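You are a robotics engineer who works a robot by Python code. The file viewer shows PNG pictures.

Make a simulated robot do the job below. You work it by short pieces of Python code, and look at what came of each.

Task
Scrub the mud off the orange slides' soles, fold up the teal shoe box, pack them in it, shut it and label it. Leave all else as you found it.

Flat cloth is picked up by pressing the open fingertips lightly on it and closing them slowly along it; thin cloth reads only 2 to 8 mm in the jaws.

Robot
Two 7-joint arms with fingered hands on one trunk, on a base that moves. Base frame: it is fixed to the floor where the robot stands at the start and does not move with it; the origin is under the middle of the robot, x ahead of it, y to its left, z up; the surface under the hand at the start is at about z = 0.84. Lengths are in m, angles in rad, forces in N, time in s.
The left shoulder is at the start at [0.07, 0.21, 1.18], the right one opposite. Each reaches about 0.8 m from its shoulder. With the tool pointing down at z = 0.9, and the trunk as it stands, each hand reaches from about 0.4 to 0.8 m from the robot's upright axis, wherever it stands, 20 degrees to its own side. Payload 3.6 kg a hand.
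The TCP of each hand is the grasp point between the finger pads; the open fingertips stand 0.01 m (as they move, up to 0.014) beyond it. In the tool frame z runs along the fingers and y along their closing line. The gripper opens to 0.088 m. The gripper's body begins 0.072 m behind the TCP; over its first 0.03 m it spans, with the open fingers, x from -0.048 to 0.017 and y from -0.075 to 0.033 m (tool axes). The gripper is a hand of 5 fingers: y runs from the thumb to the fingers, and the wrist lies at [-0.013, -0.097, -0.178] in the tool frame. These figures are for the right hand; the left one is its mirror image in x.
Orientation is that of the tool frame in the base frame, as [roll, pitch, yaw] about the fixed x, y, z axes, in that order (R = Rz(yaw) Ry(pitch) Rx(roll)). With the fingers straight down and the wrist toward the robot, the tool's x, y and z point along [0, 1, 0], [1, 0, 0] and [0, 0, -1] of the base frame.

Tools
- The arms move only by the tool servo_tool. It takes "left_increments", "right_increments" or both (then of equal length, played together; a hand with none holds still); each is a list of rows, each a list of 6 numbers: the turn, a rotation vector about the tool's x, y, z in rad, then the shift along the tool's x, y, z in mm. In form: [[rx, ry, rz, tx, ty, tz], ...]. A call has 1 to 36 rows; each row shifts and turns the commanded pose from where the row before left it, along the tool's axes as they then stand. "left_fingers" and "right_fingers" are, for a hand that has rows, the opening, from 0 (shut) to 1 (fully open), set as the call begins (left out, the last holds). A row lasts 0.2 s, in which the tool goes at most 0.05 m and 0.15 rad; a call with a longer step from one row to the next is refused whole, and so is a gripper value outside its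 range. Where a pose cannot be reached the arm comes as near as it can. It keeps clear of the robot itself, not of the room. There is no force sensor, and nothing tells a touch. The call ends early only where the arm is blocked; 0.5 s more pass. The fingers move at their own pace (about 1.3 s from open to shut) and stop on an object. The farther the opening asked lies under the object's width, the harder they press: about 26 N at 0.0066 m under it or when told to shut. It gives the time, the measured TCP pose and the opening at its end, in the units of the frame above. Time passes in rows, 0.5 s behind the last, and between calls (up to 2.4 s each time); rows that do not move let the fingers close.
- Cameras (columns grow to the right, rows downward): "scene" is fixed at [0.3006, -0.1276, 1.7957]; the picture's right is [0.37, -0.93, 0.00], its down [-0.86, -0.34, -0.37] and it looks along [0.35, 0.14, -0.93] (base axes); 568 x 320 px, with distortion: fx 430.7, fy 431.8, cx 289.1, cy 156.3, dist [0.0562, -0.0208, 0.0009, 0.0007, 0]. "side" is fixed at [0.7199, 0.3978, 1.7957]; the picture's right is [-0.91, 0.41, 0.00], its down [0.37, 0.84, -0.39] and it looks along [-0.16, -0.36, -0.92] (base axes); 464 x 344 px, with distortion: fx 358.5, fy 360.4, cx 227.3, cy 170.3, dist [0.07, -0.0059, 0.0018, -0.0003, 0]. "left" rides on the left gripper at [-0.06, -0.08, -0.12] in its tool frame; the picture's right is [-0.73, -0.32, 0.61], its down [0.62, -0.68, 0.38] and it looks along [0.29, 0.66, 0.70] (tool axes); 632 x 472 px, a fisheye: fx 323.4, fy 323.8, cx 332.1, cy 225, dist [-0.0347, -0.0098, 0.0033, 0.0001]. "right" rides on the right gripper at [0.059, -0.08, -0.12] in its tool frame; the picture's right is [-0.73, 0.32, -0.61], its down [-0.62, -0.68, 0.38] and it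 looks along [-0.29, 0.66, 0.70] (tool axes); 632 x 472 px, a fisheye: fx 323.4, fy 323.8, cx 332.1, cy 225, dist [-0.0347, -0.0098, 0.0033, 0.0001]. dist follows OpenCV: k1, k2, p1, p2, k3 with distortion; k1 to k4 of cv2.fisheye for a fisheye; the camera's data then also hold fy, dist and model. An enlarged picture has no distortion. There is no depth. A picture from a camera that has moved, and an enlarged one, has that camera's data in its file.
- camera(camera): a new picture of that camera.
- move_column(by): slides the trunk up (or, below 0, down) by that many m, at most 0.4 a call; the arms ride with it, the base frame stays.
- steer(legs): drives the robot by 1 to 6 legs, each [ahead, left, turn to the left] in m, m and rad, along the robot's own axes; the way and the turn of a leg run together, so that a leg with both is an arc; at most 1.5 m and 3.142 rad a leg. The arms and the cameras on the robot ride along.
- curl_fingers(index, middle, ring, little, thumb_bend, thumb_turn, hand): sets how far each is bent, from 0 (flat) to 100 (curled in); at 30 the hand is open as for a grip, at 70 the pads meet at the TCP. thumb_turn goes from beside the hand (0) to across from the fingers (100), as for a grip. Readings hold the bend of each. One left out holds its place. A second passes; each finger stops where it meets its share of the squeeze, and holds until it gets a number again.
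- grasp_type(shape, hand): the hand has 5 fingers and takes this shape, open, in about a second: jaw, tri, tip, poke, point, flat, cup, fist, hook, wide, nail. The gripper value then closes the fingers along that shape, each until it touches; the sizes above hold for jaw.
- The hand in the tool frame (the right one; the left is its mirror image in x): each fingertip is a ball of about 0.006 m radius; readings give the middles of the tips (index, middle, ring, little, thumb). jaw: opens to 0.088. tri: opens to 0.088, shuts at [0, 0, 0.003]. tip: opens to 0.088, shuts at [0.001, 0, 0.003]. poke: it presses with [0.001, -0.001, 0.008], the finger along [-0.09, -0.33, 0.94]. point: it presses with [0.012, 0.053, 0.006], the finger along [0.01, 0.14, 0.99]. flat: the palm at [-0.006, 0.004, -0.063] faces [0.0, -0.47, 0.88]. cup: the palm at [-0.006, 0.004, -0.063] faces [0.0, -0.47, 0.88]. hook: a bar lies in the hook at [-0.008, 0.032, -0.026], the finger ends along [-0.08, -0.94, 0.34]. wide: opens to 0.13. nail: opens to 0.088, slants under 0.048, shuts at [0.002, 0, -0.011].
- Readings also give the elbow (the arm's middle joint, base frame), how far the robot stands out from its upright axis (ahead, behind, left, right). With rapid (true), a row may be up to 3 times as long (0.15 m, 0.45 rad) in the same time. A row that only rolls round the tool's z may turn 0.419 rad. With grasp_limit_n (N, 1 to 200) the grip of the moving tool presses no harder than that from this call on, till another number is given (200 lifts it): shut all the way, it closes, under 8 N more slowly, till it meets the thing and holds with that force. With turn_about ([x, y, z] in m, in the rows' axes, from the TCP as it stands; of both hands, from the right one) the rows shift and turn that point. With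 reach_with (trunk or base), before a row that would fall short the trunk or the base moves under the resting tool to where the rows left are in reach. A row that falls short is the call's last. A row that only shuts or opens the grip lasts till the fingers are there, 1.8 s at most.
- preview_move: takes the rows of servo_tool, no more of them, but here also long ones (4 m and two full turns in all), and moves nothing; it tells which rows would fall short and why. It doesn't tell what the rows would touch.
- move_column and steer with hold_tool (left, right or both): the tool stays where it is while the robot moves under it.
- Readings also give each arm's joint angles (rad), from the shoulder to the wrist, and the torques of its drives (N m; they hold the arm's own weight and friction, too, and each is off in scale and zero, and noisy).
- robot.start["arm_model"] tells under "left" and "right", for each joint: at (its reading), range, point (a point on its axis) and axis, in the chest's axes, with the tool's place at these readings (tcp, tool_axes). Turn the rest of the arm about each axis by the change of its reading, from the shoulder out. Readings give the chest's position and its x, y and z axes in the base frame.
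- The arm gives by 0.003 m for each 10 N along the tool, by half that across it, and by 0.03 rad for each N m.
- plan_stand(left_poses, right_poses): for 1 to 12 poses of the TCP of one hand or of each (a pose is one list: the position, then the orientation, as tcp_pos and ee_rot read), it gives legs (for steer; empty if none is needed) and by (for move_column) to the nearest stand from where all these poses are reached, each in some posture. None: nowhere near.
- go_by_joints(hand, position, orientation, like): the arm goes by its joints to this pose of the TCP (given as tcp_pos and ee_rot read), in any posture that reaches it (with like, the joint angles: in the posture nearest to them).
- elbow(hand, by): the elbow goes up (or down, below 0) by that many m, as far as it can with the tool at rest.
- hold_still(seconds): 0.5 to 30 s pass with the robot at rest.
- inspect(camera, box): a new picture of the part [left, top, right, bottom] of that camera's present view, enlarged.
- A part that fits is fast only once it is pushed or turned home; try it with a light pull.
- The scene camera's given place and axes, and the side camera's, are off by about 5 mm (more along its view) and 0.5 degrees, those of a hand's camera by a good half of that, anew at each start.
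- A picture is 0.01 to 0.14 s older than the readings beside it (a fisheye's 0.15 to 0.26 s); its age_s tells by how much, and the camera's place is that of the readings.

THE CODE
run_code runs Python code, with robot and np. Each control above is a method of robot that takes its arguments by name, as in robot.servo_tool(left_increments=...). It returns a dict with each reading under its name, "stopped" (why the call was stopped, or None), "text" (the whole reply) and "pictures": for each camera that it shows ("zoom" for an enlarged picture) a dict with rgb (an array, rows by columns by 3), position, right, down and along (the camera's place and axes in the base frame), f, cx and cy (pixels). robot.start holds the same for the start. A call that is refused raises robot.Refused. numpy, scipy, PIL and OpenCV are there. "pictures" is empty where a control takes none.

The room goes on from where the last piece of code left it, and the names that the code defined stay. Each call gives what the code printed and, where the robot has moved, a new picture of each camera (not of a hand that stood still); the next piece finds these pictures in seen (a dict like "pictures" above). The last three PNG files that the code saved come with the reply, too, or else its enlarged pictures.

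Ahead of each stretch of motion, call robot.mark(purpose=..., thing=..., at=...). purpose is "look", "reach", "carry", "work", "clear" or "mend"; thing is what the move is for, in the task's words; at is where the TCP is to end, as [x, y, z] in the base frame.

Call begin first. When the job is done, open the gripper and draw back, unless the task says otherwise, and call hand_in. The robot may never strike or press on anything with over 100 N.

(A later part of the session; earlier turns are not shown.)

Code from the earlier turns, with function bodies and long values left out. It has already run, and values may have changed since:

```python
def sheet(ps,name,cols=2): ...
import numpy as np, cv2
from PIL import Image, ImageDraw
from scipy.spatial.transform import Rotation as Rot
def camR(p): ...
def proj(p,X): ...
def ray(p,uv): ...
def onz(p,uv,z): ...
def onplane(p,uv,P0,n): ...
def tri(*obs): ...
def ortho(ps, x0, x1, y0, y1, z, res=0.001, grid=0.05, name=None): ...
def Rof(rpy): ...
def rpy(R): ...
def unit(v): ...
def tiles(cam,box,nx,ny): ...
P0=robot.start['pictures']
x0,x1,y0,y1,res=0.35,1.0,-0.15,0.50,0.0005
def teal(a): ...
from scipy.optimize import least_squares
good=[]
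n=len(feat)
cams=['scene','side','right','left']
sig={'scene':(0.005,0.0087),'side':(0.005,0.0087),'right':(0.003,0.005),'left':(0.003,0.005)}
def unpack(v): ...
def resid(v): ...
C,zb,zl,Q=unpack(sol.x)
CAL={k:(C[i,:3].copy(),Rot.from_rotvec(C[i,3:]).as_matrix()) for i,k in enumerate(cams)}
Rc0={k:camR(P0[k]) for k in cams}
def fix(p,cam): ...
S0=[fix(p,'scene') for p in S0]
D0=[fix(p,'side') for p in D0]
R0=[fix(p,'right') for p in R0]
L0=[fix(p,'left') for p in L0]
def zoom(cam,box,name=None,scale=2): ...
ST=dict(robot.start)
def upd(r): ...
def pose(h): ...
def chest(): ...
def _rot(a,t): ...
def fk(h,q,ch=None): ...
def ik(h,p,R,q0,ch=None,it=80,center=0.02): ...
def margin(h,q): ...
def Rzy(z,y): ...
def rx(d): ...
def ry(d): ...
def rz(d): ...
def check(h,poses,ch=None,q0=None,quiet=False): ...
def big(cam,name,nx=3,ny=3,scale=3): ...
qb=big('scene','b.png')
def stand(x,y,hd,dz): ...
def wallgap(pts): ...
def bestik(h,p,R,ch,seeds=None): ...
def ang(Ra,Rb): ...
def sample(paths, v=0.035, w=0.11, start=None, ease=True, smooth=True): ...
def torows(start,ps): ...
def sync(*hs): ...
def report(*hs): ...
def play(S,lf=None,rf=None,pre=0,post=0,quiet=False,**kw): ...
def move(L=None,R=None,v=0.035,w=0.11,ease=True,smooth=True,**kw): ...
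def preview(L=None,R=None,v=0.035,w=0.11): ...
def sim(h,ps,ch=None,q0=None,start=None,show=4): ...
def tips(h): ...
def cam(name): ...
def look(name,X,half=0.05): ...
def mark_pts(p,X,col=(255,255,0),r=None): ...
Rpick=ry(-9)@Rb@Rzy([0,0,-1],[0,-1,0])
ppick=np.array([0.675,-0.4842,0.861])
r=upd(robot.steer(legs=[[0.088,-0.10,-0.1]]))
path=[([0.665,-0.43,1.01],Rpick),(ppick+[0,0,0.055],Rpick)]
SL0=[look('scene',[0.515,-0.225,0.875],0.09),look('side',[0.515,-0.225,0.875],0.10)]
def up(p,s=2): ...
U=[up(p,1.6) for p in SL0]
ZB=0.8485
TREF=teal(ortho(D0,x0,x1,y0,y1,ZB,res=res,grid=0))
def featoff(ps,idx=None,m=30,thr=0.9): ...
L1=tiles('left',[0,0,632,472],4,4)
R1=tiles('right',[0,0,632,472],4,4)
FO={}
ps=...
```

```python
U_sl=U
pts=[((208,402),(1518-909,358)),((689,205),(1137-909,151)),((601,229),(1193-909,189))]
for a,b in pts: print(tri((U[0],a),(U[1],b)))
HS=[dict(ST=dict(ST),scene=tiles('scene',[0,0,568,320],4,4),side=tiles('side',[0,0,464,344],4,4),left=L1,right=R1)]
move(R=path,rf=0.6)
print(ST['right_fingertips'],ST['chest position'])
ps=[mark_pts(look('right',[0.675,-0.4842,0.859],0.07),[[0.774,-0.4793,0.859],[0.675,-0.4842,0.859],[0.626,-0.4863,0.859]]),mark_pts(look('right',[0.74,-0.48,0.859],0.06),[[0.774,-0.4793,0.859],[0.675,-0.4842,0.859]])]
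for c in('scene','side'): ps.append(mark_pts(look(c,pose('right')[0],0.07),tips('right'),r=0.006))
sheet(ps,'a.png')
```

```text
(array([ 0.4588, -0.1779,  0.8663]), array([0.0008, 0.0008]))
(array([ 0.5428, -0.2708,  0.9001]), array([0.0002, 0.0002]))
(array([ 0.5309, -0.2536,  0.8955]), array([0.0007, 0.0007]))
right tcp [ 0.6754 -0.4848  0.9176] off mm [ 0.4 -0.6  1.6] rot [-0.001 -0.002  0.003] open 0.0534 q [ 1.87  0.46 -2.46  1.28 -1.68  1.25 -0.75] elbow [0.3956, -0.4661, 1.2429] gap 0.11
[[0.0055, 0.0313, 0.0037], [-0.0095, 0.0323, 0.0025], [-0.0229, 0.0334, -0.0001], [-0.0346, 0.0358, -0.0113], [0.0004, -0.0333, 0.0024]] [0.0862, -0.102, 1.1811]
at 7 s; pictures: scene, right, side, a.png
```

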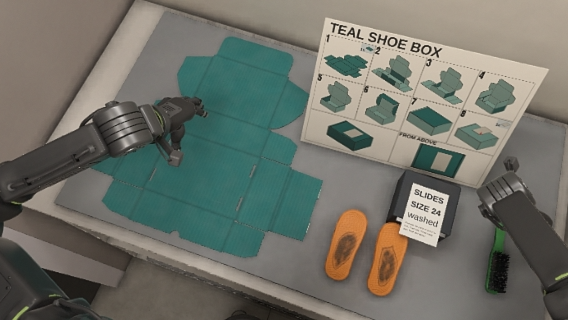

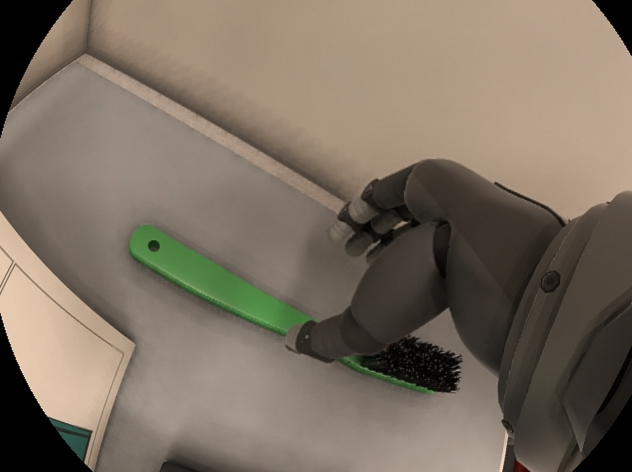

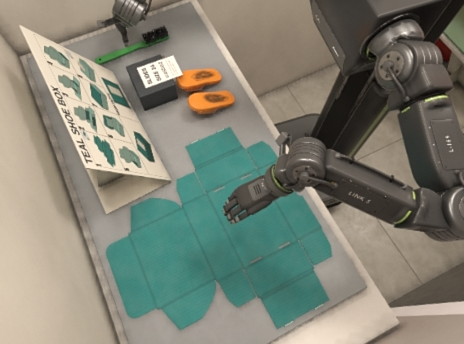

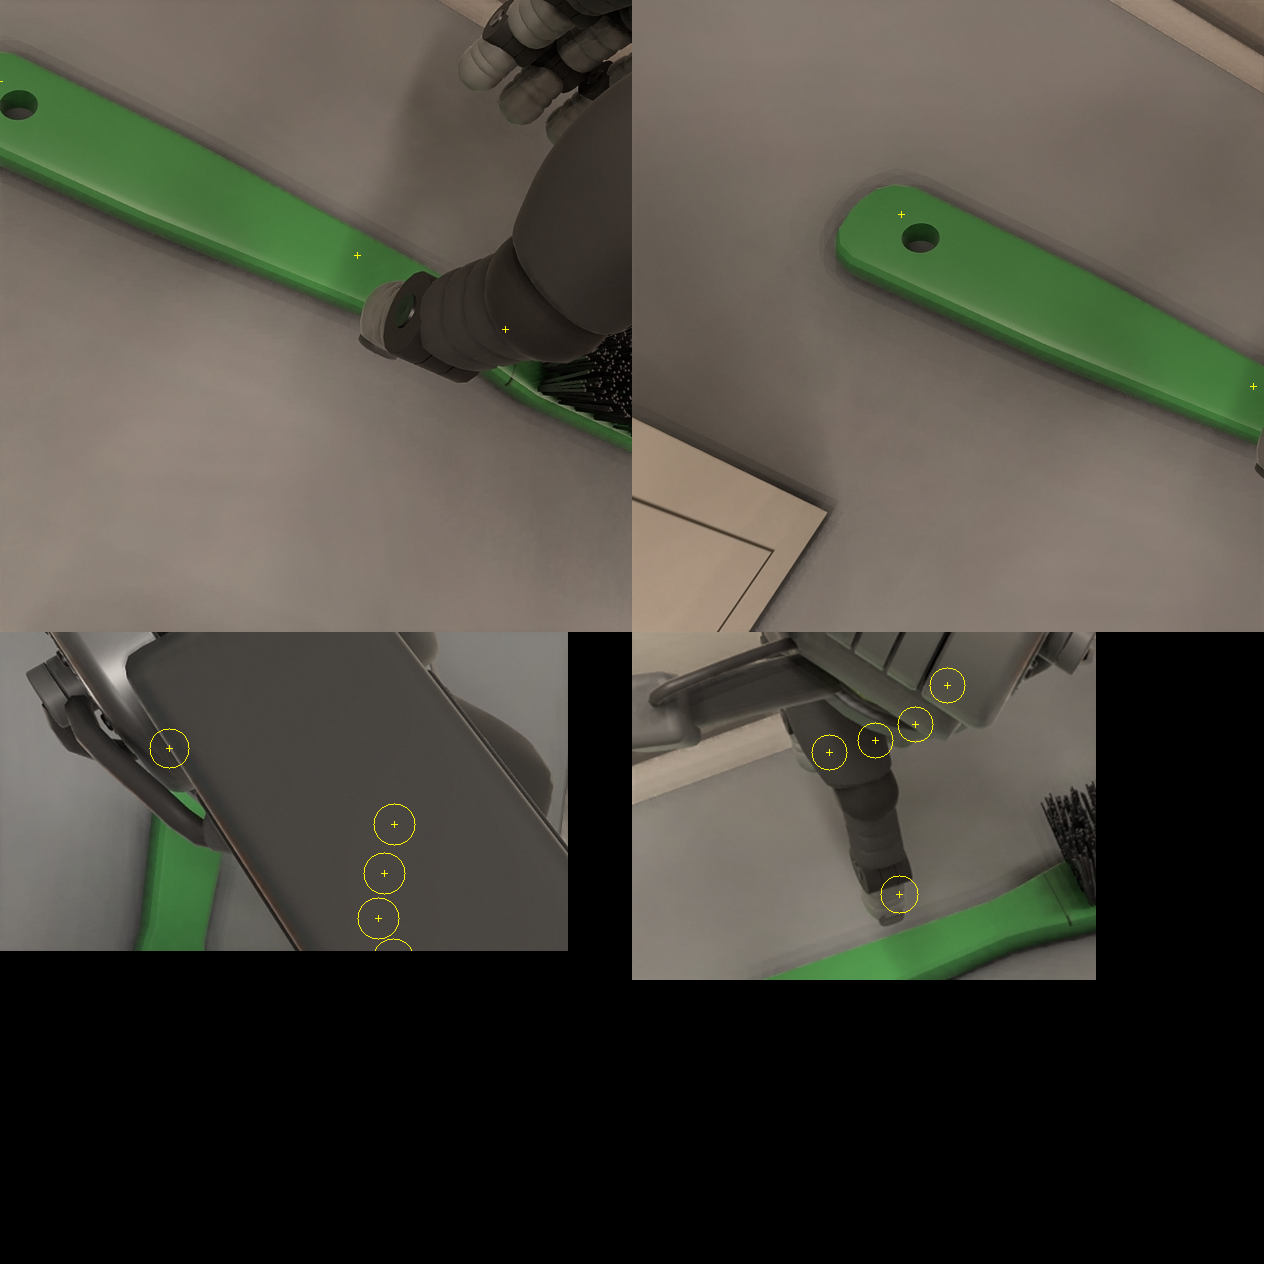

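```python
CC={k:(Rc0[k]@CAL[k][0],Rc0[k]@CAL[k][1]@Rc0[k].T) for k in cams}
CC_old=dict(CC)
def rawpose(p,k):
    if 'raw' in p: return p['raw']
    if not p.get('fixed'): return p['position'],camR(p).T
    t,R=CC_old[k]; Cw=camR(p).T@R.T; return p['position']-Cw@t,Cw
def fix(p,k):
    o,Cw=rawpose(p,k); q=dict(p); q['raw']=(o,Cw); t,R=CC[k]
    q['position']=o+Cw@t; M=Cw@R; q['right'],q['down'],q['along']=M[:,0],M[:,1],M[:,2]; q['fixed']=True; q['cam']=k
    return q
OBS=[]  # (point id, cam, view id, raw origin, raw axes, ray in cam)
def addobs(pid,k,view,p,uv):
    o,Cw=rawpose(p,k); OBS.append((pid,k,view,o,Cw,camR(p)@ray(p,uv)))
for i,k,X in good:
    p=P0[k]; OBS.append((('b',i) if i<n else ('l',i),k,k+'0',p['position'],camR(p).T,camR(p)@unit(np.array([X[0],X[1],0.84])-p['position'])))
for k,ps_ in(('left',L1),('right',R1)):
    p=ps_[0]; o,Cw=rawpose(p,k)
    for f in FO[k]:
        i=int(f[0]); OBS.append((('b',i),k,k+'1',o,Cw,camR(p)@unit(np.array([Q[i,0]+f[3],Q[i,1]+f[4],ZB])-p['position'])))
def addortho(pid,k,view,p,X):
    o,Cw=rawpose(p,k); OBS.append((pid,k,view,o,Cw,camR(p)@unit(np.array(X)-p['position'])))
for k,ps_,(c,r) in(('scene',S0,(149.3,64.5)),('side',D0,(499-351,63)),('right',R0,(847.5-702,65.5))):
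    addortho(('h',0),k,k+'0',ps_[0],[0.80-r*0.0004,-0.42-c*0.0004,0.858])
addobs(('h',0),'right','right2',ps[1],(920.5-632,238))
addobs(('c',0),'right','right2',ps[1],(827-632,513)); addobs(('c',0),'scene','scene0',qb,(1431,565))
a=[mark_pts(up(look('side',tips('right')[4],0.03),2),tips('right')),mark_pts(look('right',tips('right')[4],0.02),tips('right')),
   mark_pts(up(look('scene',tips('left')[0],0.03),2),tips('left')),mark_pts(up(look('side',tips('left')[3],0.03),2),tips('left'))]
sheet(a,'a.png'); print([x['rgb'].shape for x in a])
```

```text
[(696, 928, 3), (632, 632, 3), (638, 1136, 3), (696, 928, 3)]
at 7 s; pictures: none, as the robot has not moved
```

View /workdir/runs/start0/a.png

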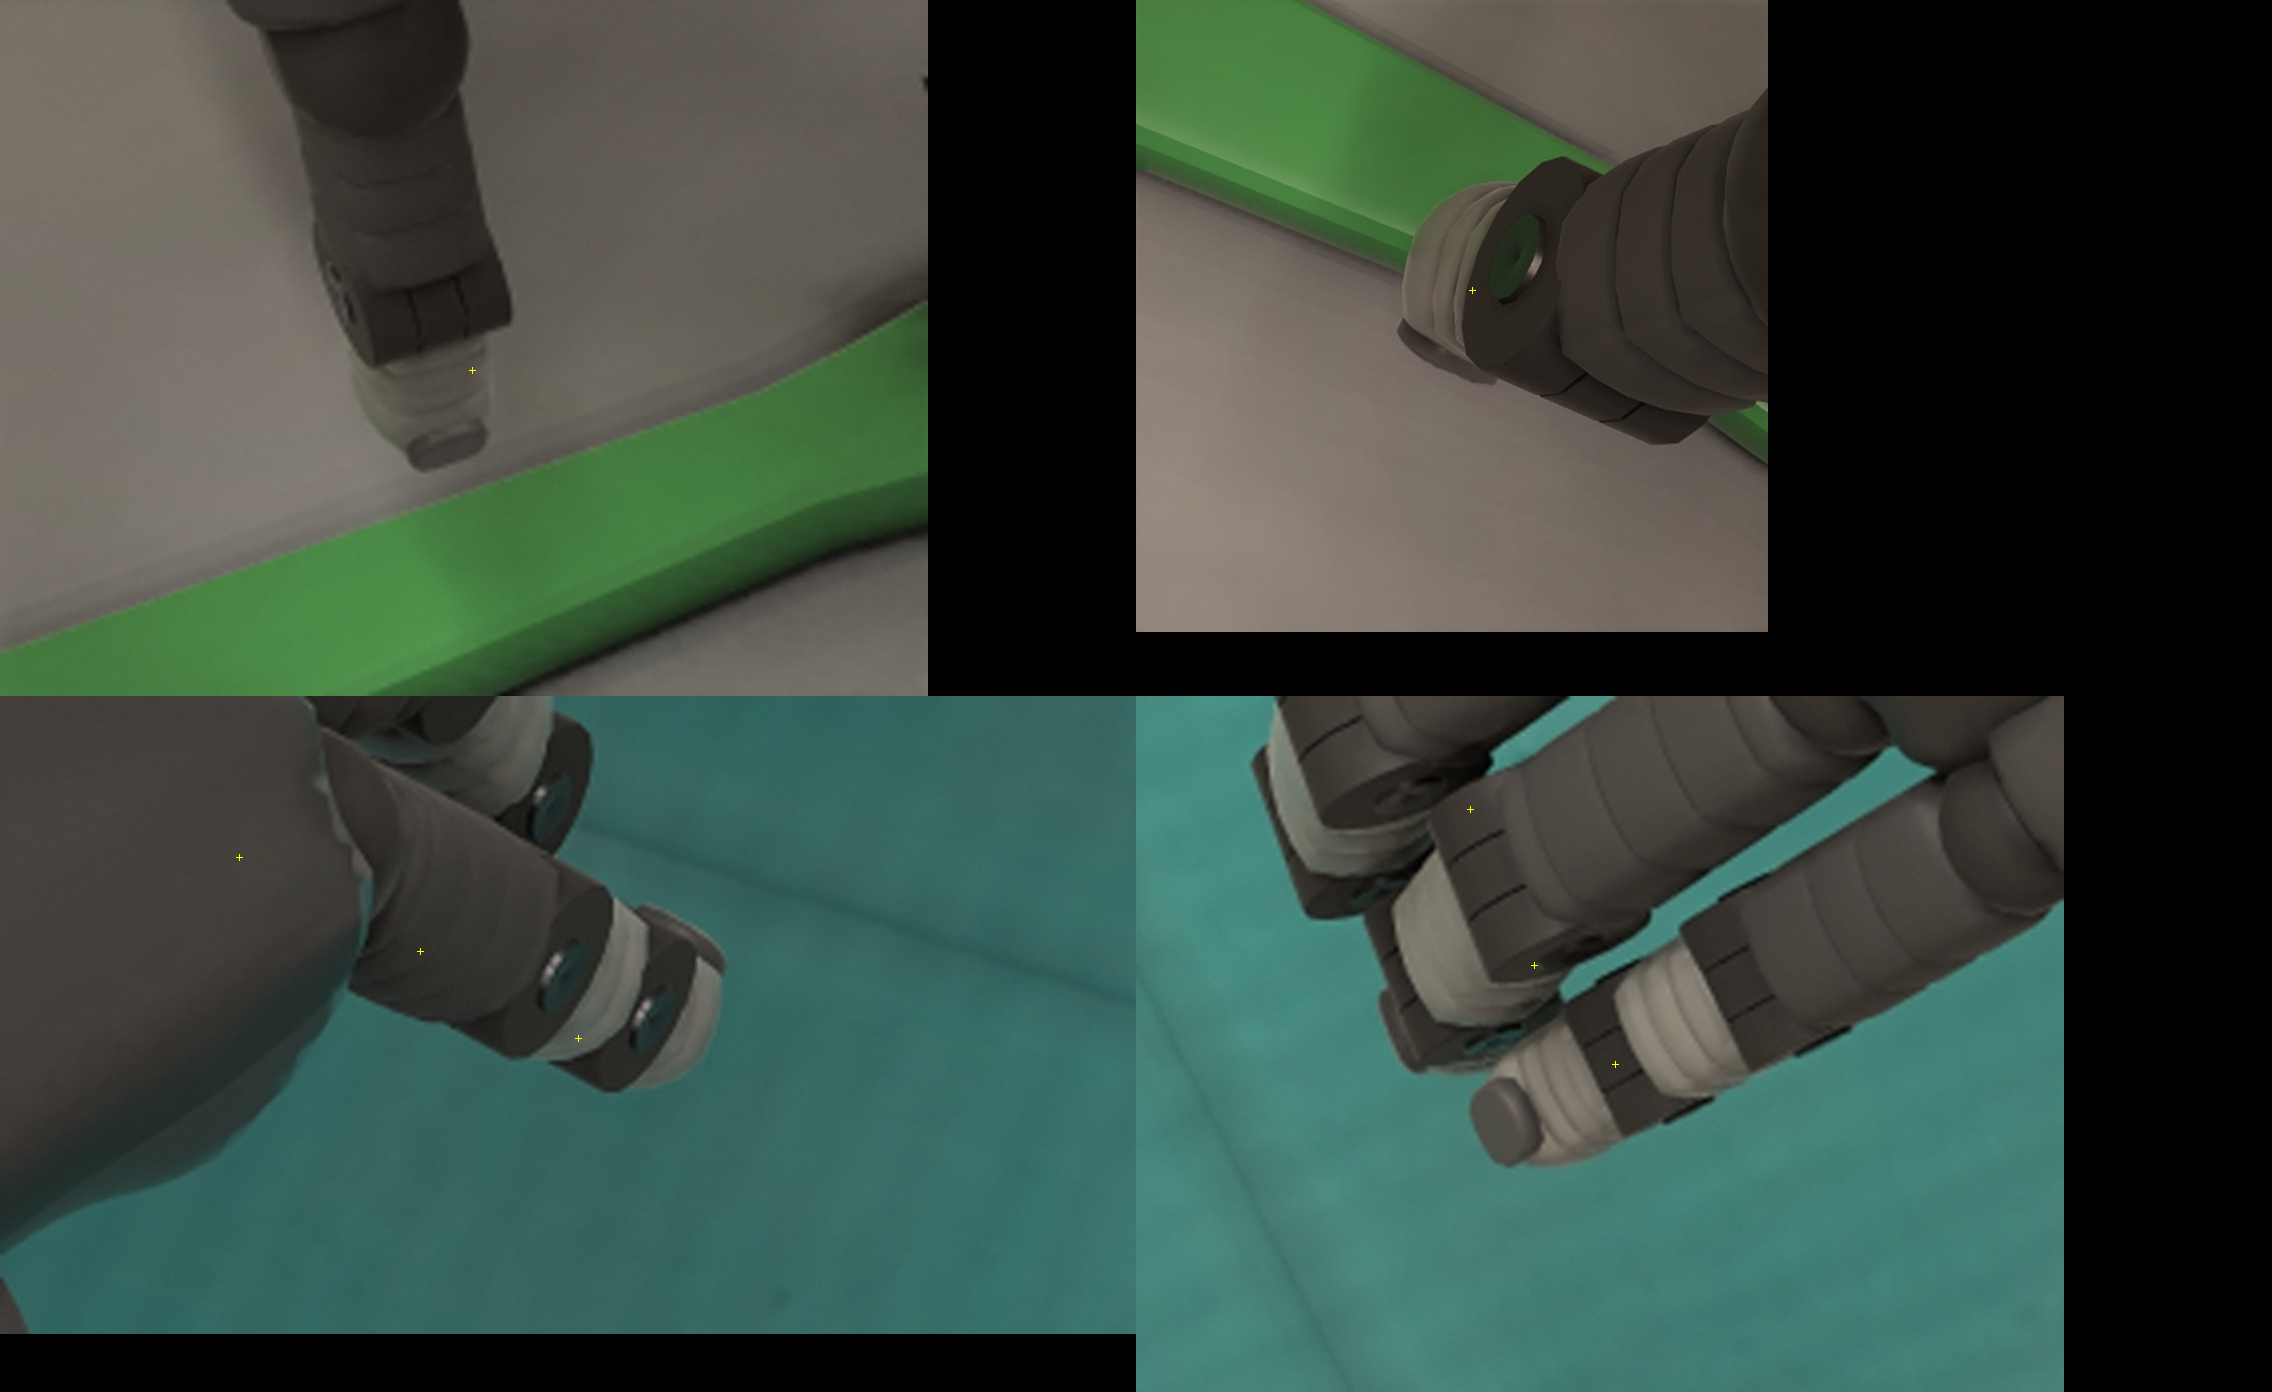

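```python
KNOWN={}
def addknown(X,k,view,p,uv,s=0.0012):
    pid=('k',len(KNOWN)); KNOWN[pid]=(np.array(X),s,view); addobs(pid,k,k+'0' if k in('scene','side') else view,p,uv)
addknown(tips('right')[4],'side','right2',a[0],(428,395)); addknown(tips('right')[4],'right','right2',a[1],(326,275))
addknown(tips('left')[0],'scene','left1',a[2],(652,324)); addknown(tips('left')[3],'side','left1',a[3],(414,409))
pl=look('left',tips('left')[1],0.025); addknown(tips('left')[0],'left','left1',pl,(466,208)); addknown(tips('left')[1],'left','left1',pl,(347,320))
pl=look('left',tips('left')[4],0.025); addknown(tips('left')[4],'left','left1',pl,(930-632,258))
VIEWSTAND={'left1':1,'right1':1,'right2':1}
def bundle(verbose=True):
    pids=sorted({o[0] for o in OBS if o[0][0]!='k'}); views=sorted({o[2] for o in OBS if o[1] in('left','right')}); stands=sorted(set(VIEWSTAND.values()))
    X0=[]
    for pid in pids:
        A=np.zeros((3,3)); b=np.zeros(3)
        for o in OBS:
            if o[0]==pid: d=o[4]@o[5]; M=np.eye(3)-np.outer(d,d)+1e-5*np.eye(3); A+=M; b+=M@o[3]
        X0.append(np.linalg.solve(A,b))
    nv=len(views); ns=len(stands); i0=24+1; i1=i0+6*nv; i2=i1+3*ns
    def res_(v):
        Cs=v[:24].reshape(4,6); V=v[i0:i1].reshape(nv,6); B=v[i1:i2].reshape(ns,3); X=v[i2:].reshape(-1,3)
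        Rs=Rot.from_rotvec(Cs[:,3:]).as_matrix(); Rv=Rot.from_rotvec(V[:,3:]).as_matrix(); out=[]
        def st_(view,p,d):
            if view in VIEWSTAND:
                b=B[stands.index(VIEWSTAND[view])]; Rr=_rot([0,0,1],b[2]); return Rr@p+[b[0],b[1],0],Rr@d
            return p,d
        for pid,k,view,o,Cw,d in OBS:
            ci=cams.index(k); oo=o+Cw@Cs[ci,:3]; dd=Cw@Rs[ci]@d
            if view in views: j=views.index(view); oo=oo+V[j,:3]; dd=Rv[j]@dd
            oo,dd=st_(view,oo,dd); s=0.0005
            if pid[0]=='k':
                P,s,vw=KNOWN[pid]
                if vw in views: P=P+V[views.index(vw),:3]
                P,_=st_(vw,P,dd)
            else: P=X[pids.index(pid)]
            out+=list(np.cross(P-oo,dd)/s)
        for pid,x in zip(pids,X):
            if pid[0]=='b': out.append((x[2]-v[24])/0.0005)
        for ci,k in enumerate(cams): out+=list(Cs[ci,:3]/sig[k][0]*[1,1,0.6 if ci<2 else 1])+list(Cs[ci,3:]/sig[k][1])
        out+=list((V/[0.0007,0.0007,0.0007,0.002,0.002,0.002]).ravel())+list((B/[0.002,0.002,0.003]).ravel())
        return np.array(out)
    v0=np.r_[np.zeros(24),0.845,np.zeros(6*nv+3*ns),np.ravel(X0)]
    s=least_squares(res_,v0,loss='soft_l1',x_scale=0.001,max_nfev=30); v=s.x
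    Cs=v[:24].reshape(4,6)
    if verbose:
        print(Cs); print('zb',v[24],np.sqrt(np.linalg.inv(s.jac.T@s.jac)[24,24]),'stands',v[i1:i2]); print(views,v[i0:i1].reshape(nv,6))
        for j,o in enumerate(OBS):
            e=np.linalg.norm(s.fun[3*j:3*j+3])
            if e>1.8 or o[0][0]=='k': print(o[:3],round(e,1))
    return {k:(Cs[i,:3],Rot.from_rotvec(Cs[i,3:]).as_matrix()) for i,k in enumerate(cams)},v[24],dict(zip(pids,v[i2:].reshape(-1,3)))
CCn,zb,XP=bundle()
print({k:v for k,v in XP.items() if k[0]!='b' or k[1]<5})
```

```text
[[-0.0015 -0.0037  0.0025  0.0036  0.0033 -0.0079]
 [ 0.0022  0.0001  0.0058 -0.0014  0.0044 -0.0011]
 [-0.0006  0.0003 -0.0071  0.0033 -0.0016 -0.0015]
 [-0.0042  0.0004 -0.0069 -0.0016  0.0033  0.0009]]
zb 0.8571948111405203 0.0018219018455308703 stands [-0.0019  0.0012  0.0015]
['left0', 'left1', 'right0', 'right1', 'right2'] [[ 0.0003  0.      0.0003  0.0004 -0.0005 -0.0002]
 [-0.     -0.0002 -0.0001 -0.0004  0.0011  0.0001]
 [-0.0001 -0.0002 -0.0006 -0.     -0.0004  0.0004]
 [-0.0004  0.0005  0.0003  0.0004  0.0009  0.0001]
 [ 0.0002 -0.0001  0.     -0.0007  0.0001 -0.0001]]
(('k', 0), 'side', 'side0') 0.4
(('k', 1), 'right', 'right2') 1.5
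(('k', 2), 'scene', 'scene0') 3.0
(('k', 3), 'side', 'side0') 2.1
(('k', 4), 'left', 'left1') 0.1
(('k', 5), 'left', 'left1') 0.7
(('k', 6), 'left', 'left1') 2.1
{('b', 0): array([0.5847, 0.2901, 0.8571]), ('b', 1): array([0.5018, 0.2867, 0.8571]), ('b', 2): array([0.5942, 0.0769, 0.8571]), ('b', 3): array([0.5116, 0.0734, 0.8572]), ('b', 4): array([0.401 , 0.1748, 0.8572]), ('c', 0): array([ 0.7457, -0.4132,  0.8639]), ('h', 0): array([ 0.7684, -0.4707,  0.8654]), ('l', 23): array([ 0.6751, -0.2626,  0.9308]), ('l', 24): array([ 0.6765, -0.3385,  0.9311]), ('l', 25): array([ 0.5627, -0.3406,  0.9304]), ('l', 26): array([ 0.5613, -0.2645,  0.9303])}
at 7 s; pictures: 235_zoom.png, 237_zoom.png
```

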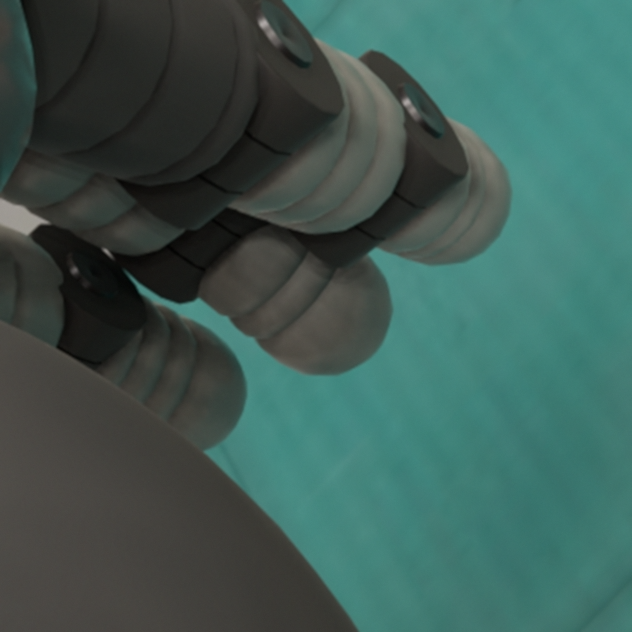

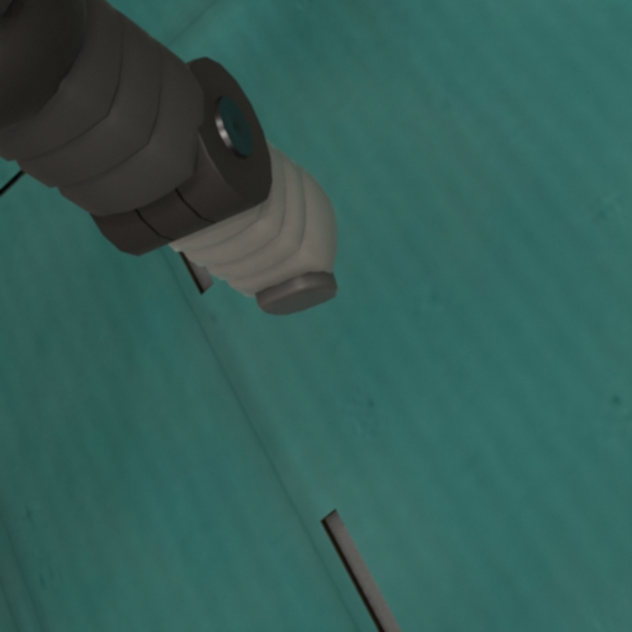

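```python
del OBS[-3:]
pl=look('left',tips('left')[1],0.025); pl2=look('left',tips('left')[4],0.025)
addknown(tips('left')[0],'left','left1',pl,(448,200)); addknown(tips('left')[1],'left','left1',pl,(330,312)); addknown(tips('left')[4],'left','left1',pl2,(285,252))
R2=tiles('right',[0,0,632,472],4,4)
move(R=[(ppick+[-0.002,0.003,0.026],Rpick)])
print(ST['right_fingertips'])
pp=[look('right',[0.76,-0.46,0.859],0.06),mark_pts(up(look('side',tips('right')[4],0.03),1.5),tips('right')),mark_pts(look('right',[0.675,-0.48,0.87],0.05),tips('right'))]
sheet(pp,'a.png'); print([x['rgb'].shape for x in pp])
```

```text
right tcp [ 0.6724 -0.4807  0.8896] off mm [-0.6  0.5  2.6] rot [-0.002 -0.002  0.004] open 0.0534 q [ 1.81  0.45 -2.45  1.26 -1.72  1.23 -0.71] elbow [0.4039, -0.4643, 1.2227] gap 0.11
[[0.0055, 0.0313, 0.0037], [-0.0095, 0.0323, 0.0025], [-0.0229, 0.0334, -0.0001], [-0.0346, 0.0358, -0.0113], [0.0004, -0.0333, 0.0024]]
[(632, 632, 3), (522, 696, 3), (632, 632, 3)]
at 8 s; pictures: scene, right, side, a.png
```

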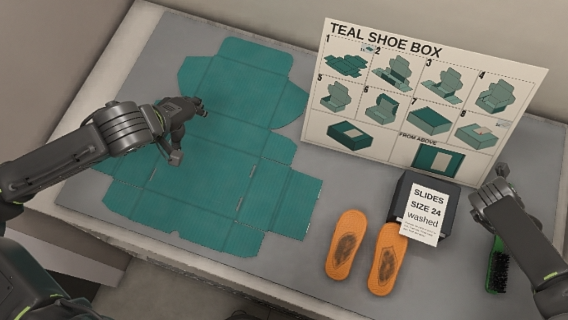

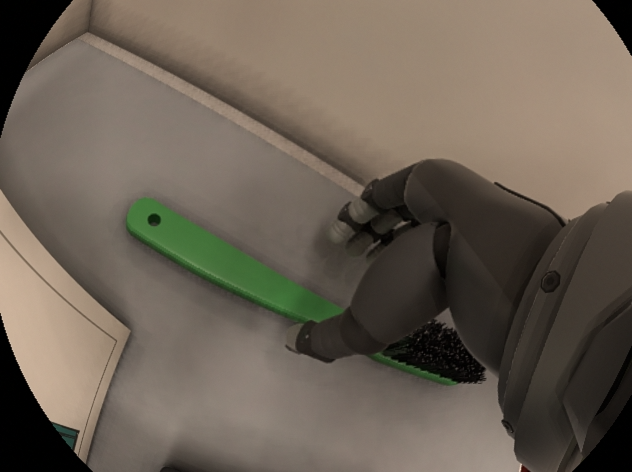

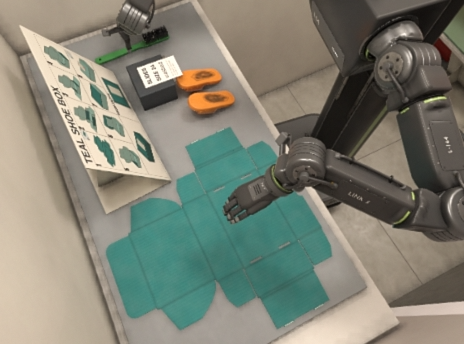

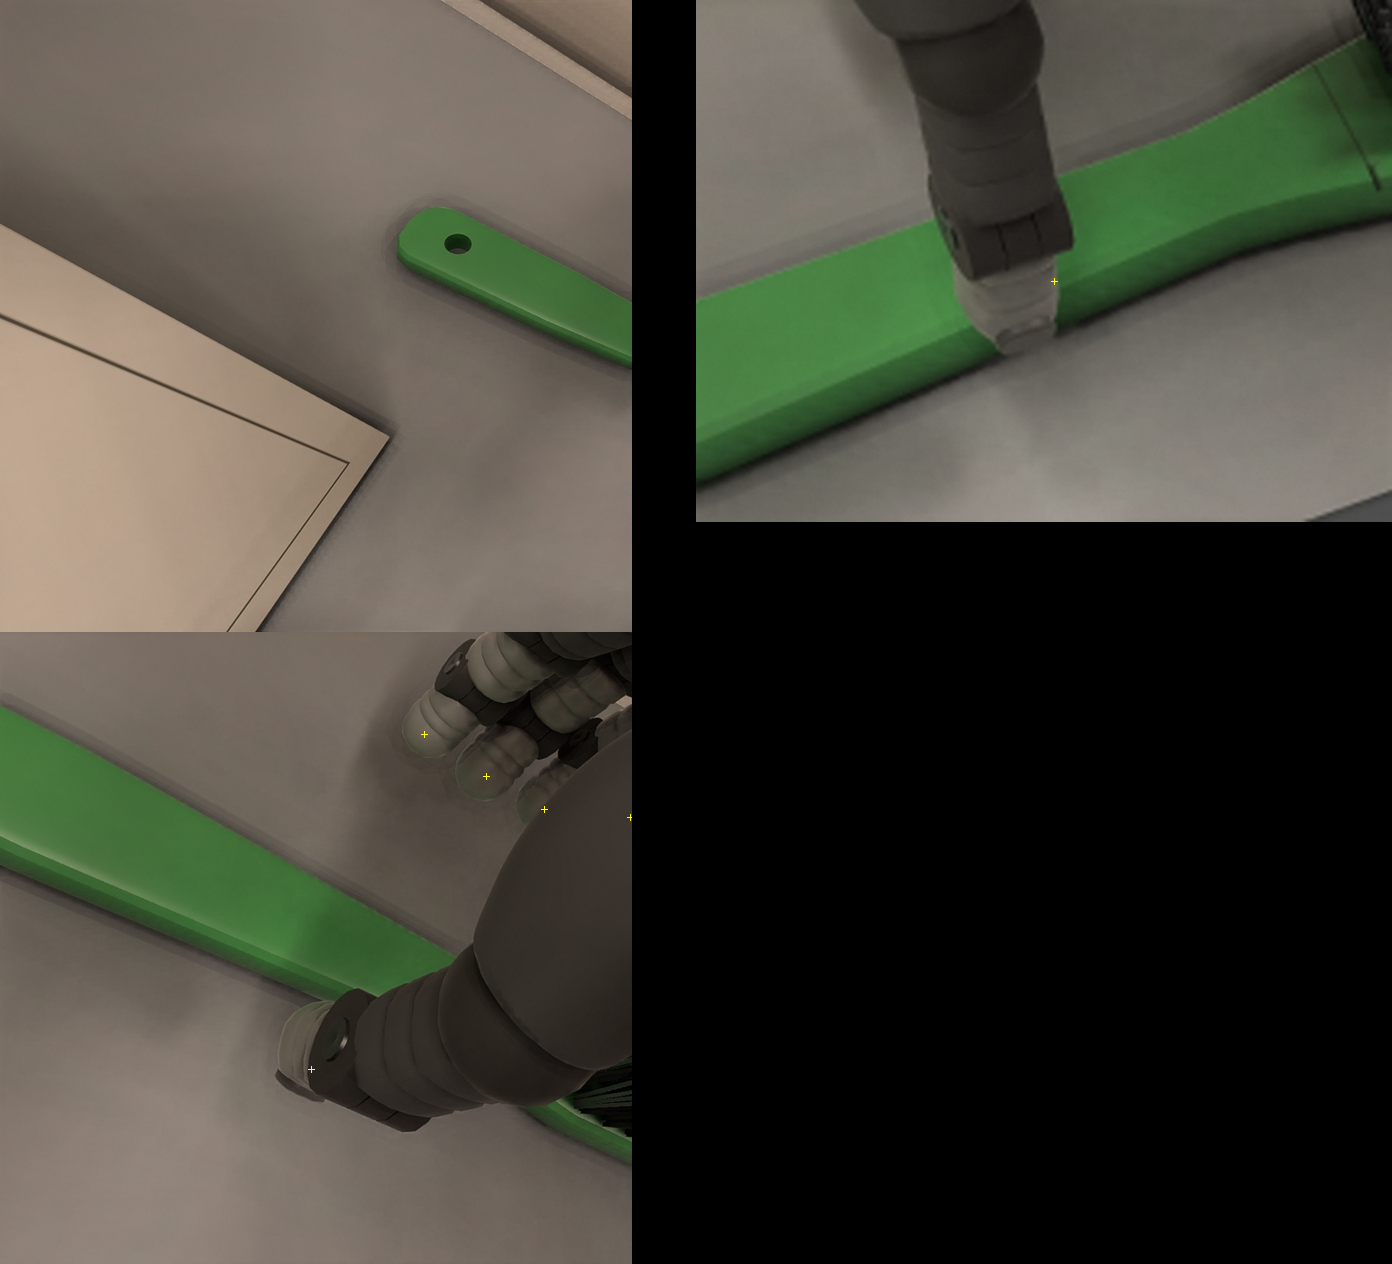

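```python
print(tri((ps[1],(920.5-632,238)),(pp[0],(457.5,243.5))),tri((ps[1],(827-632,513)),(pp[0],(389,437))),tri((ps[1],(773.5-632,550.5)),(pp[0],(349,463))))
VIEWSTAND['right3']=1
addobs(('h',0),'right','right3',pp[0],(457.5,243.5)); addobs(('c',0),'right','right3',pp[0],(389,437))
addobs(('c',1),'right','right3',pp[0],(349,463)); addobs(('c',1),'right','right2',ps[1],(773.5-632,550.5))
addknown(tips('right')[4],'side','right3',pp[1],(1010-696,300))
addknown(tips('right')[0],'right','right3',pp[2],(429,731-632)); addknown(tips('right')[1],'right','right3',pp[2],(485,772-632))
CCn,zb,XP=bundle()
print({k:v for k,v in XP.items() if k[0]!='b' or k[1]<5})
```

```text
(array([ 0.7687, -0.4799,  0.8505]), array([0.0004, 0.0004])) (array([ 0.7462, -0.4204,  0.8428]), array([0.0004, 0.0004])) (array([ 0.7501, -0.4111,  0.8423]), array([0.0004, 0.0004]))
[[ 0.0028 -0.0032  0.0012  0.0036  0.0035 -0.0043]
 [-0.0006  0.0009  0.0037 -0.0024  0.0034  0.0027]
 [-0.0018  0.0002 -0.002   0.0006 -0.0005 -0.0001]
 [-0.0025  0.0013 -0.0025 -0.0001  0.0034  0.0025]]
zb 0.8498629881594287 0.001972651428583727 stands [-0.0009 -0.0009  0.0004]
['left0', 'left1', 'right0', 'right1', 'right2', 'right3'] [[ 0.0009 -0.0002  0.0001 -0.0001  0.     -0.0015]
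 [-0.0001  0.0004 -0.0003 -0.0001  0.0015 -0.0001]
 [-0.0003 -0.0016 -0.0005  0.     -0.0009 -0.0004]
 [-0.0011  0.0003  0.0005  0.0006  0.0007  0.0006]
 [-0.0001  0.0001 -0.0008 -0.0094 -0.0183 -0.001 ]
 [ 0.0067 -0.0031  0.0004  0.0094  0.0189  0.0011]]
(('c', 0), 'scene', 'scene0') 13.0
(('k', 0), 'side', 'side0') 2.5
(('k', 1), 'right', 'right2') 4.5
(('k', 2), 'scene', 'scene0') 4.4
(('k', 3), 'side', 'side0') 4.5
(('k', 7), 'left', 'left1') 0.5
(('k', 8), 'left', 'left1') 0.6
(('k', 9), 'left', 'left1') 0.5
(('k', 10), 'side', 'side0') 3.7
(('k', 11), 'right', 'right3') 1.0
(('k', 12), 'right', 'right3') 0.3
{('b', 0): array([0.589 , 0.2897, 0.8498]), ('b', 1): array([0.5053, 0.2866, 0.8497]), ('b', 2): array([0.5978, 0.0746, 0.8498]), ('b', 3): array([0.5144, 0.0714, 0.8498]), ('b', 4): array([0.4032, 0.174 , 0.8498]), ('c', 0): array([ 0.7529, -0.4229,  0.8348]), ('c', 1): array([-2.1757,  0.2173, 17.5239]), ('h', 0): array([ 0.7718, -0.4787,  0.8581]), ('l', 23): array([ 0.6782, -0.2683,  0.9242]), ('l', 24): array([ 0.6794, -0.3449,  0.9245]), ('l', 25): array([ 0.5645, -0.3467,  0.9238]), ('l', 26): array([ 0.5634, -0.2699,  0.9236])}
at 8 s; pictures: none, as the robot has not moved
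```

```python
R3=tiles('right',[0,0,632,472],4,4)
ims=[ortho(v,0.50,0.82,-0.54,-0.38,0.858,res=0.0004,grid=0.02) for v in (S0,D0,R2,R3)]
Image.fromarray(np.hstack(ims)).save('a.png'); print(R2[0]['position'],R3[0]['position'])
```

```text
[ 0.7181 -0.4046  1.046 ] [ 0.7156 -0.4028  1.0174]
at 8 s; pictures: a.png
```

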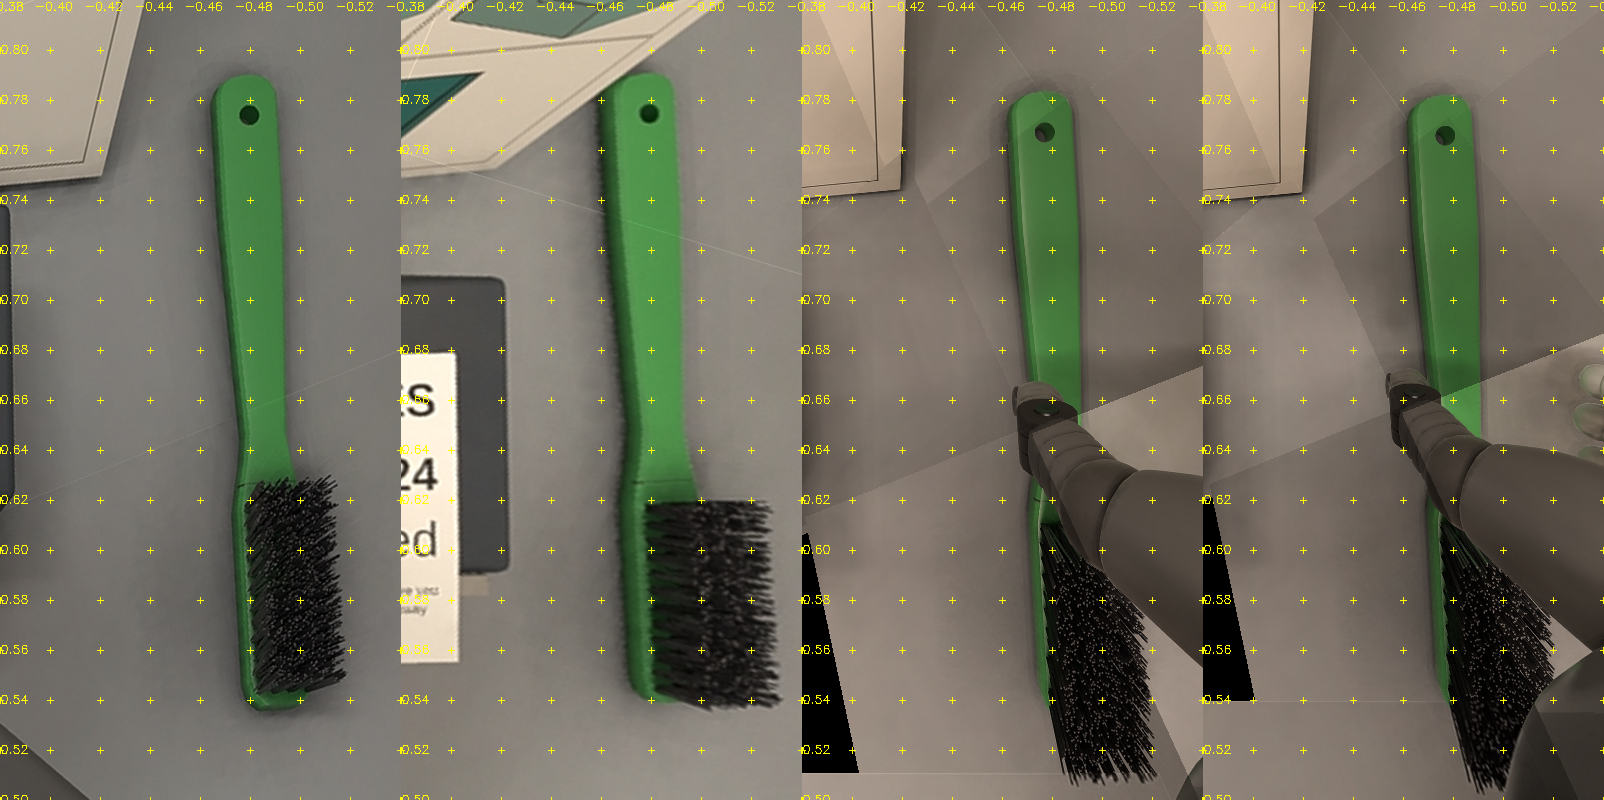

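```python
ppick=np.array([0.672,-0.482,0.856])
robot.mark(purpose='reach',thing='brush',at=ppick.tolist())
move(R=[(ppick,Rpick)],v=0.016)
print(ST['right_joint torques'],ST['right_bend'])
move(R=[(ppick,Rpick)],rf=0.0)
print(ST['right_fingertips'],ST['right_bend'],ST['right_joint torques'])
pp=[mark_pts(look('right',[0.675,-0.48,0.858],0.05),tips('right')),mark_pts(up(look('side',tips('right')[4],0.04),1.5),tips('right'))]
sheet(pp,'a.png')
```

```text
right tcp [ 0.6709 -0.481   0.8624] off mm [-1.1  1.   6.4] rot [-0.011 -0.003  0.005] open 0.0535 q [ 1.71  0.46 -2.38  1.21 -1.8   1.24 -0.7 ] elbow [0.4046, -0.4666, 1.1978] gap 0.11
[10.6, -0.51, 2.54, -1.35, 0.78, -0.74, -0.09] [46.0, 47.0, 45.0, 46.0, 45.0, 99.0]
right tcp [ 0.671  -0.4832  0.8625] off mm [-1.  -1.2  6.5] rot [-0.015 -0.002  0.004] open 0.0309 q [ 1.71  0.46 -2.38  1.21 -1.8   1.24 -0.7 ] elbow [0.4046, -0.4666, 1.1978] gap 0.11
[[0.0053, 0.0161, 0.004], [-0.0095, 0.031, 0.0023], [-0.0229, 0.0182, 0.0003], [-0.0353, 0.0184, -0.01], [-0.0006, -0.0211, 0.0029]] [60.0, 48.0, 59.0, 62.0, 57.0, 100.0] [10.61, -1.45, 3.08, -0.67, 1.17, -1.28, -0.08]
at 10 s; pictures: scene, right, side, a.png
```

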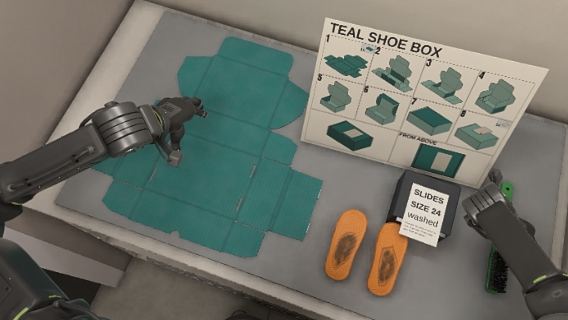

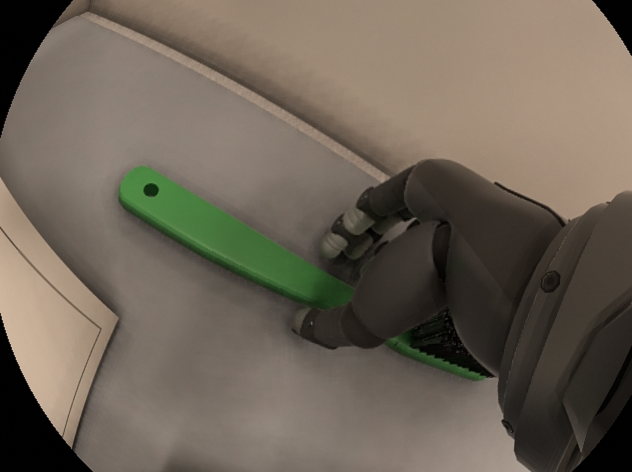

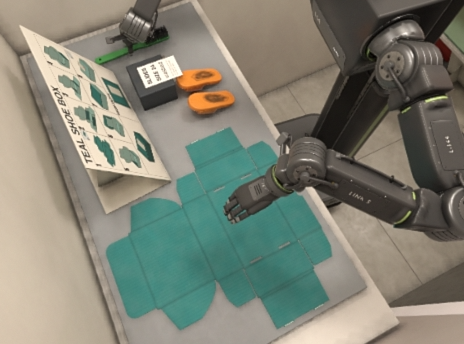

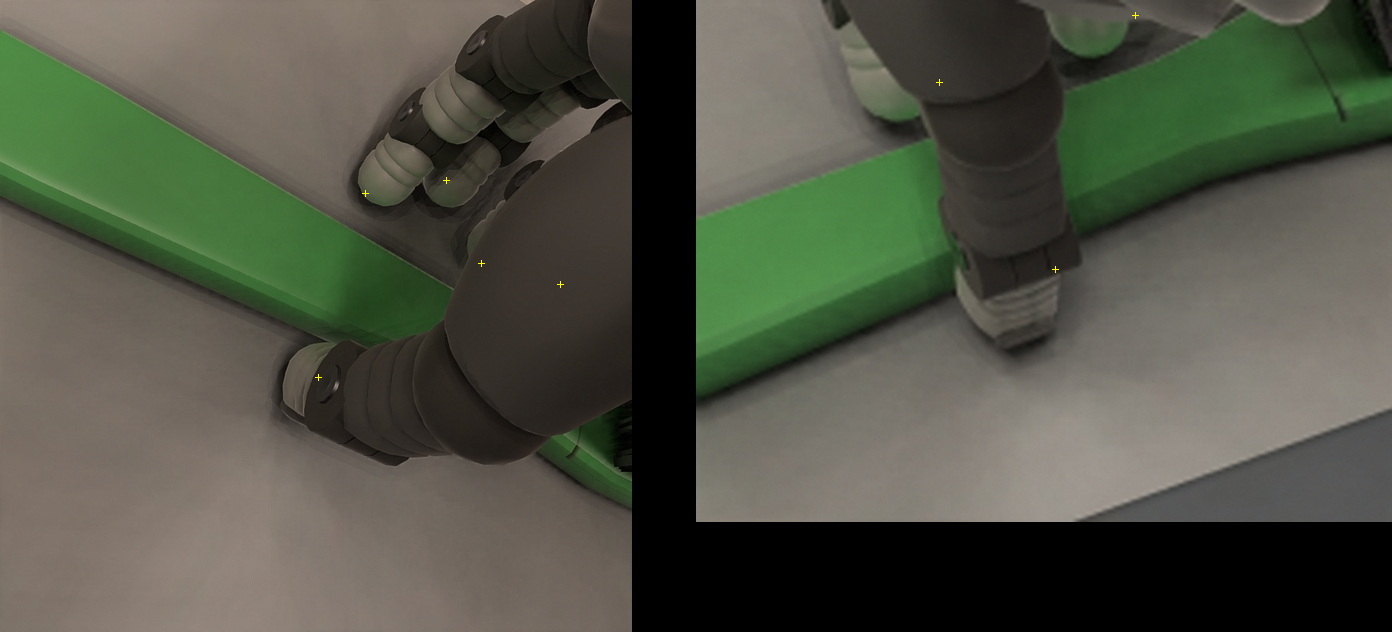

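```python
move(R=[(ppick+[0,0,0.0045],Rpick)],post=2,rf=0.0)
print(ST['right_fingertips'],ST['right_bend'],ST['right_joint torques'])
pp=[mark_pts(look('right',[0.675,-0.48,0.858],0.05),tips('right')),mark_pts(up(look('side',tips('right')[4],0.04),1.5),tips('right'))]
sheet(pp,'a.png')
```

```text
right tcp [ 0.6717 -0.4811  0.8639] off mm [-0.3  0.9  3.4] rot [-0.002 -0.003  0.004] open 0.0175 q [ 1.71  0.47 -2.38  1.22 -1.8   1.24 -0.7 ] elbow [0.4019, -0.4685, 1.1975] gap 0.11
[[0.0076, 0.0136, 0.0039], [-0.0092, 0.0214, 0.0011], [-0.0226, 0.0164, -0.0004], [-0.0356, 0.0163, -0.0105], [0.0012, -0.0122, 0.0021]] [62.0, 58.0, 61.0, 63.0, 63.0, 100.0] [17.15, -0.71, 3.54, -3.48, -0.32, 0.09, 0.0]
at 11 s; pictures: scene, right, side, a.png
```

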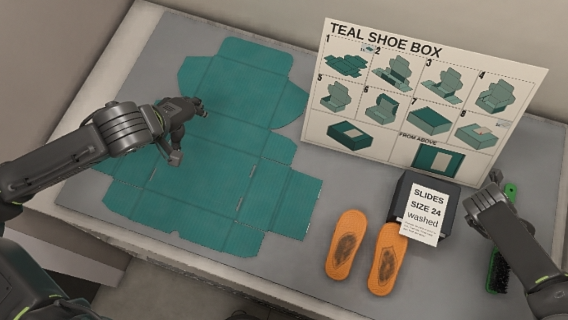

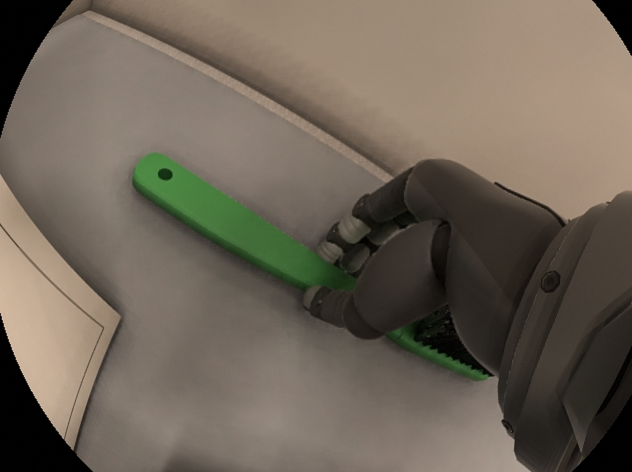

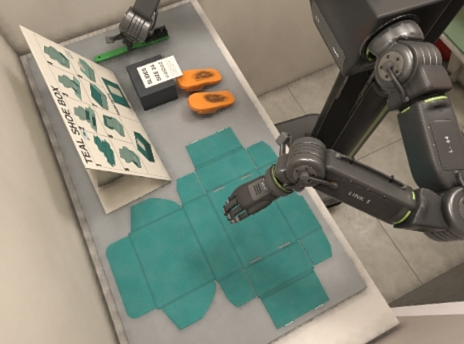

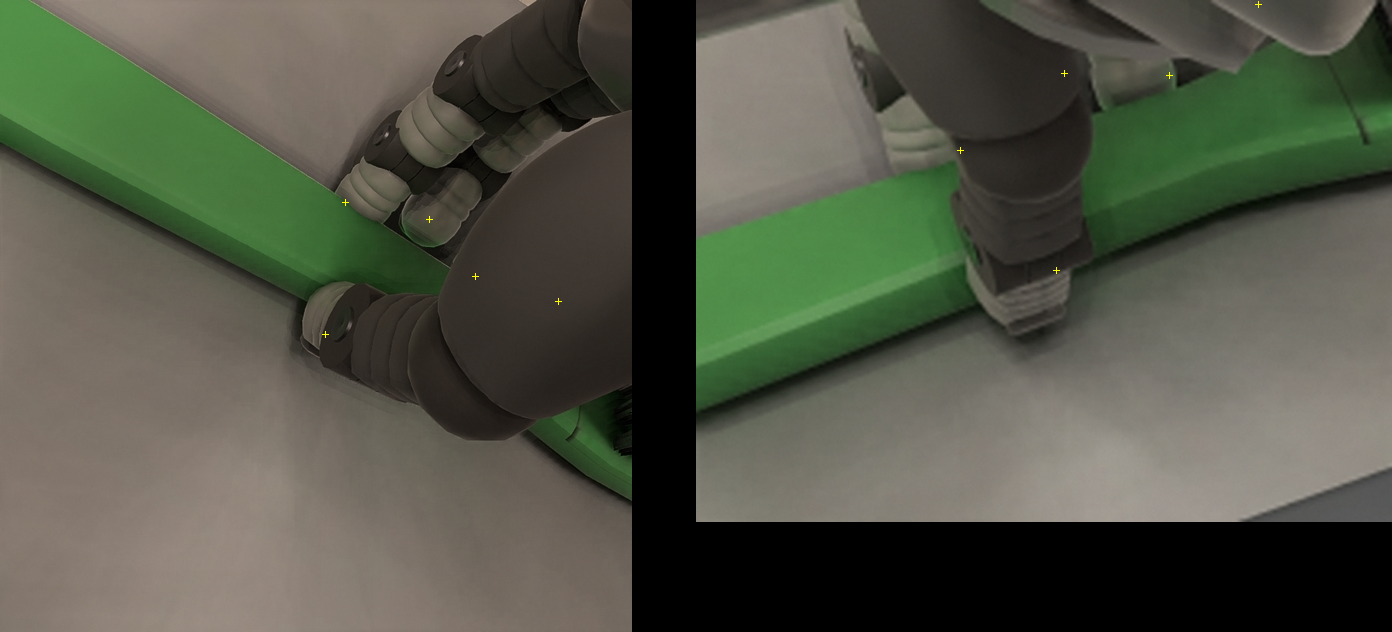

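```python
robot.mark(purpose='carry',thing='brush',at=[0.56,-0.06,1.15])
S={'right':[(ppick+[0,0,dz],Rpick) for dz in(0.007,0.009,0.011,0.015,0.022,0.032,0.042)]}
play(S)
print(ST['right_fingertips'],ST['right_bend'],ST['right_joint torques'])
pp=[mark_pts(look('right',pose('right')[0],0.07),tips('right')),mark_pts(up(look('side',pose('right')[0],0.13),1.8),tips('right'))]
sheet(pp,'a.png')
```

```text
right tcp [ 0.6718 -0.4821  0.9004] off mm [-0.2 -0.1  2.4] rot [-0.002 -0.002  0.002] open 0.0186 q [ 1.8   0.5  -2.36  1.28 -1.78  1.29 -0.73] elbow [0.3954, -0.4738, 1.2241] gap 0.10
[[0.0047, 0.0134, 0.0038], [-0.0095, 0.0228, 0.0015], [-0.0223, 0.0134, -0.0009], [-0.0353, 0.0147, -0.0096], [0.0012, -0.0122, 0.0021]] [62.0, 55.0, 65.0, 64.0, 63.0, 100.0] [17.64, -1.65, 4.49, -3.56, -0.41, 0.3, -0.01]
at 13 s; pictures: scene, right, side, a.png
```

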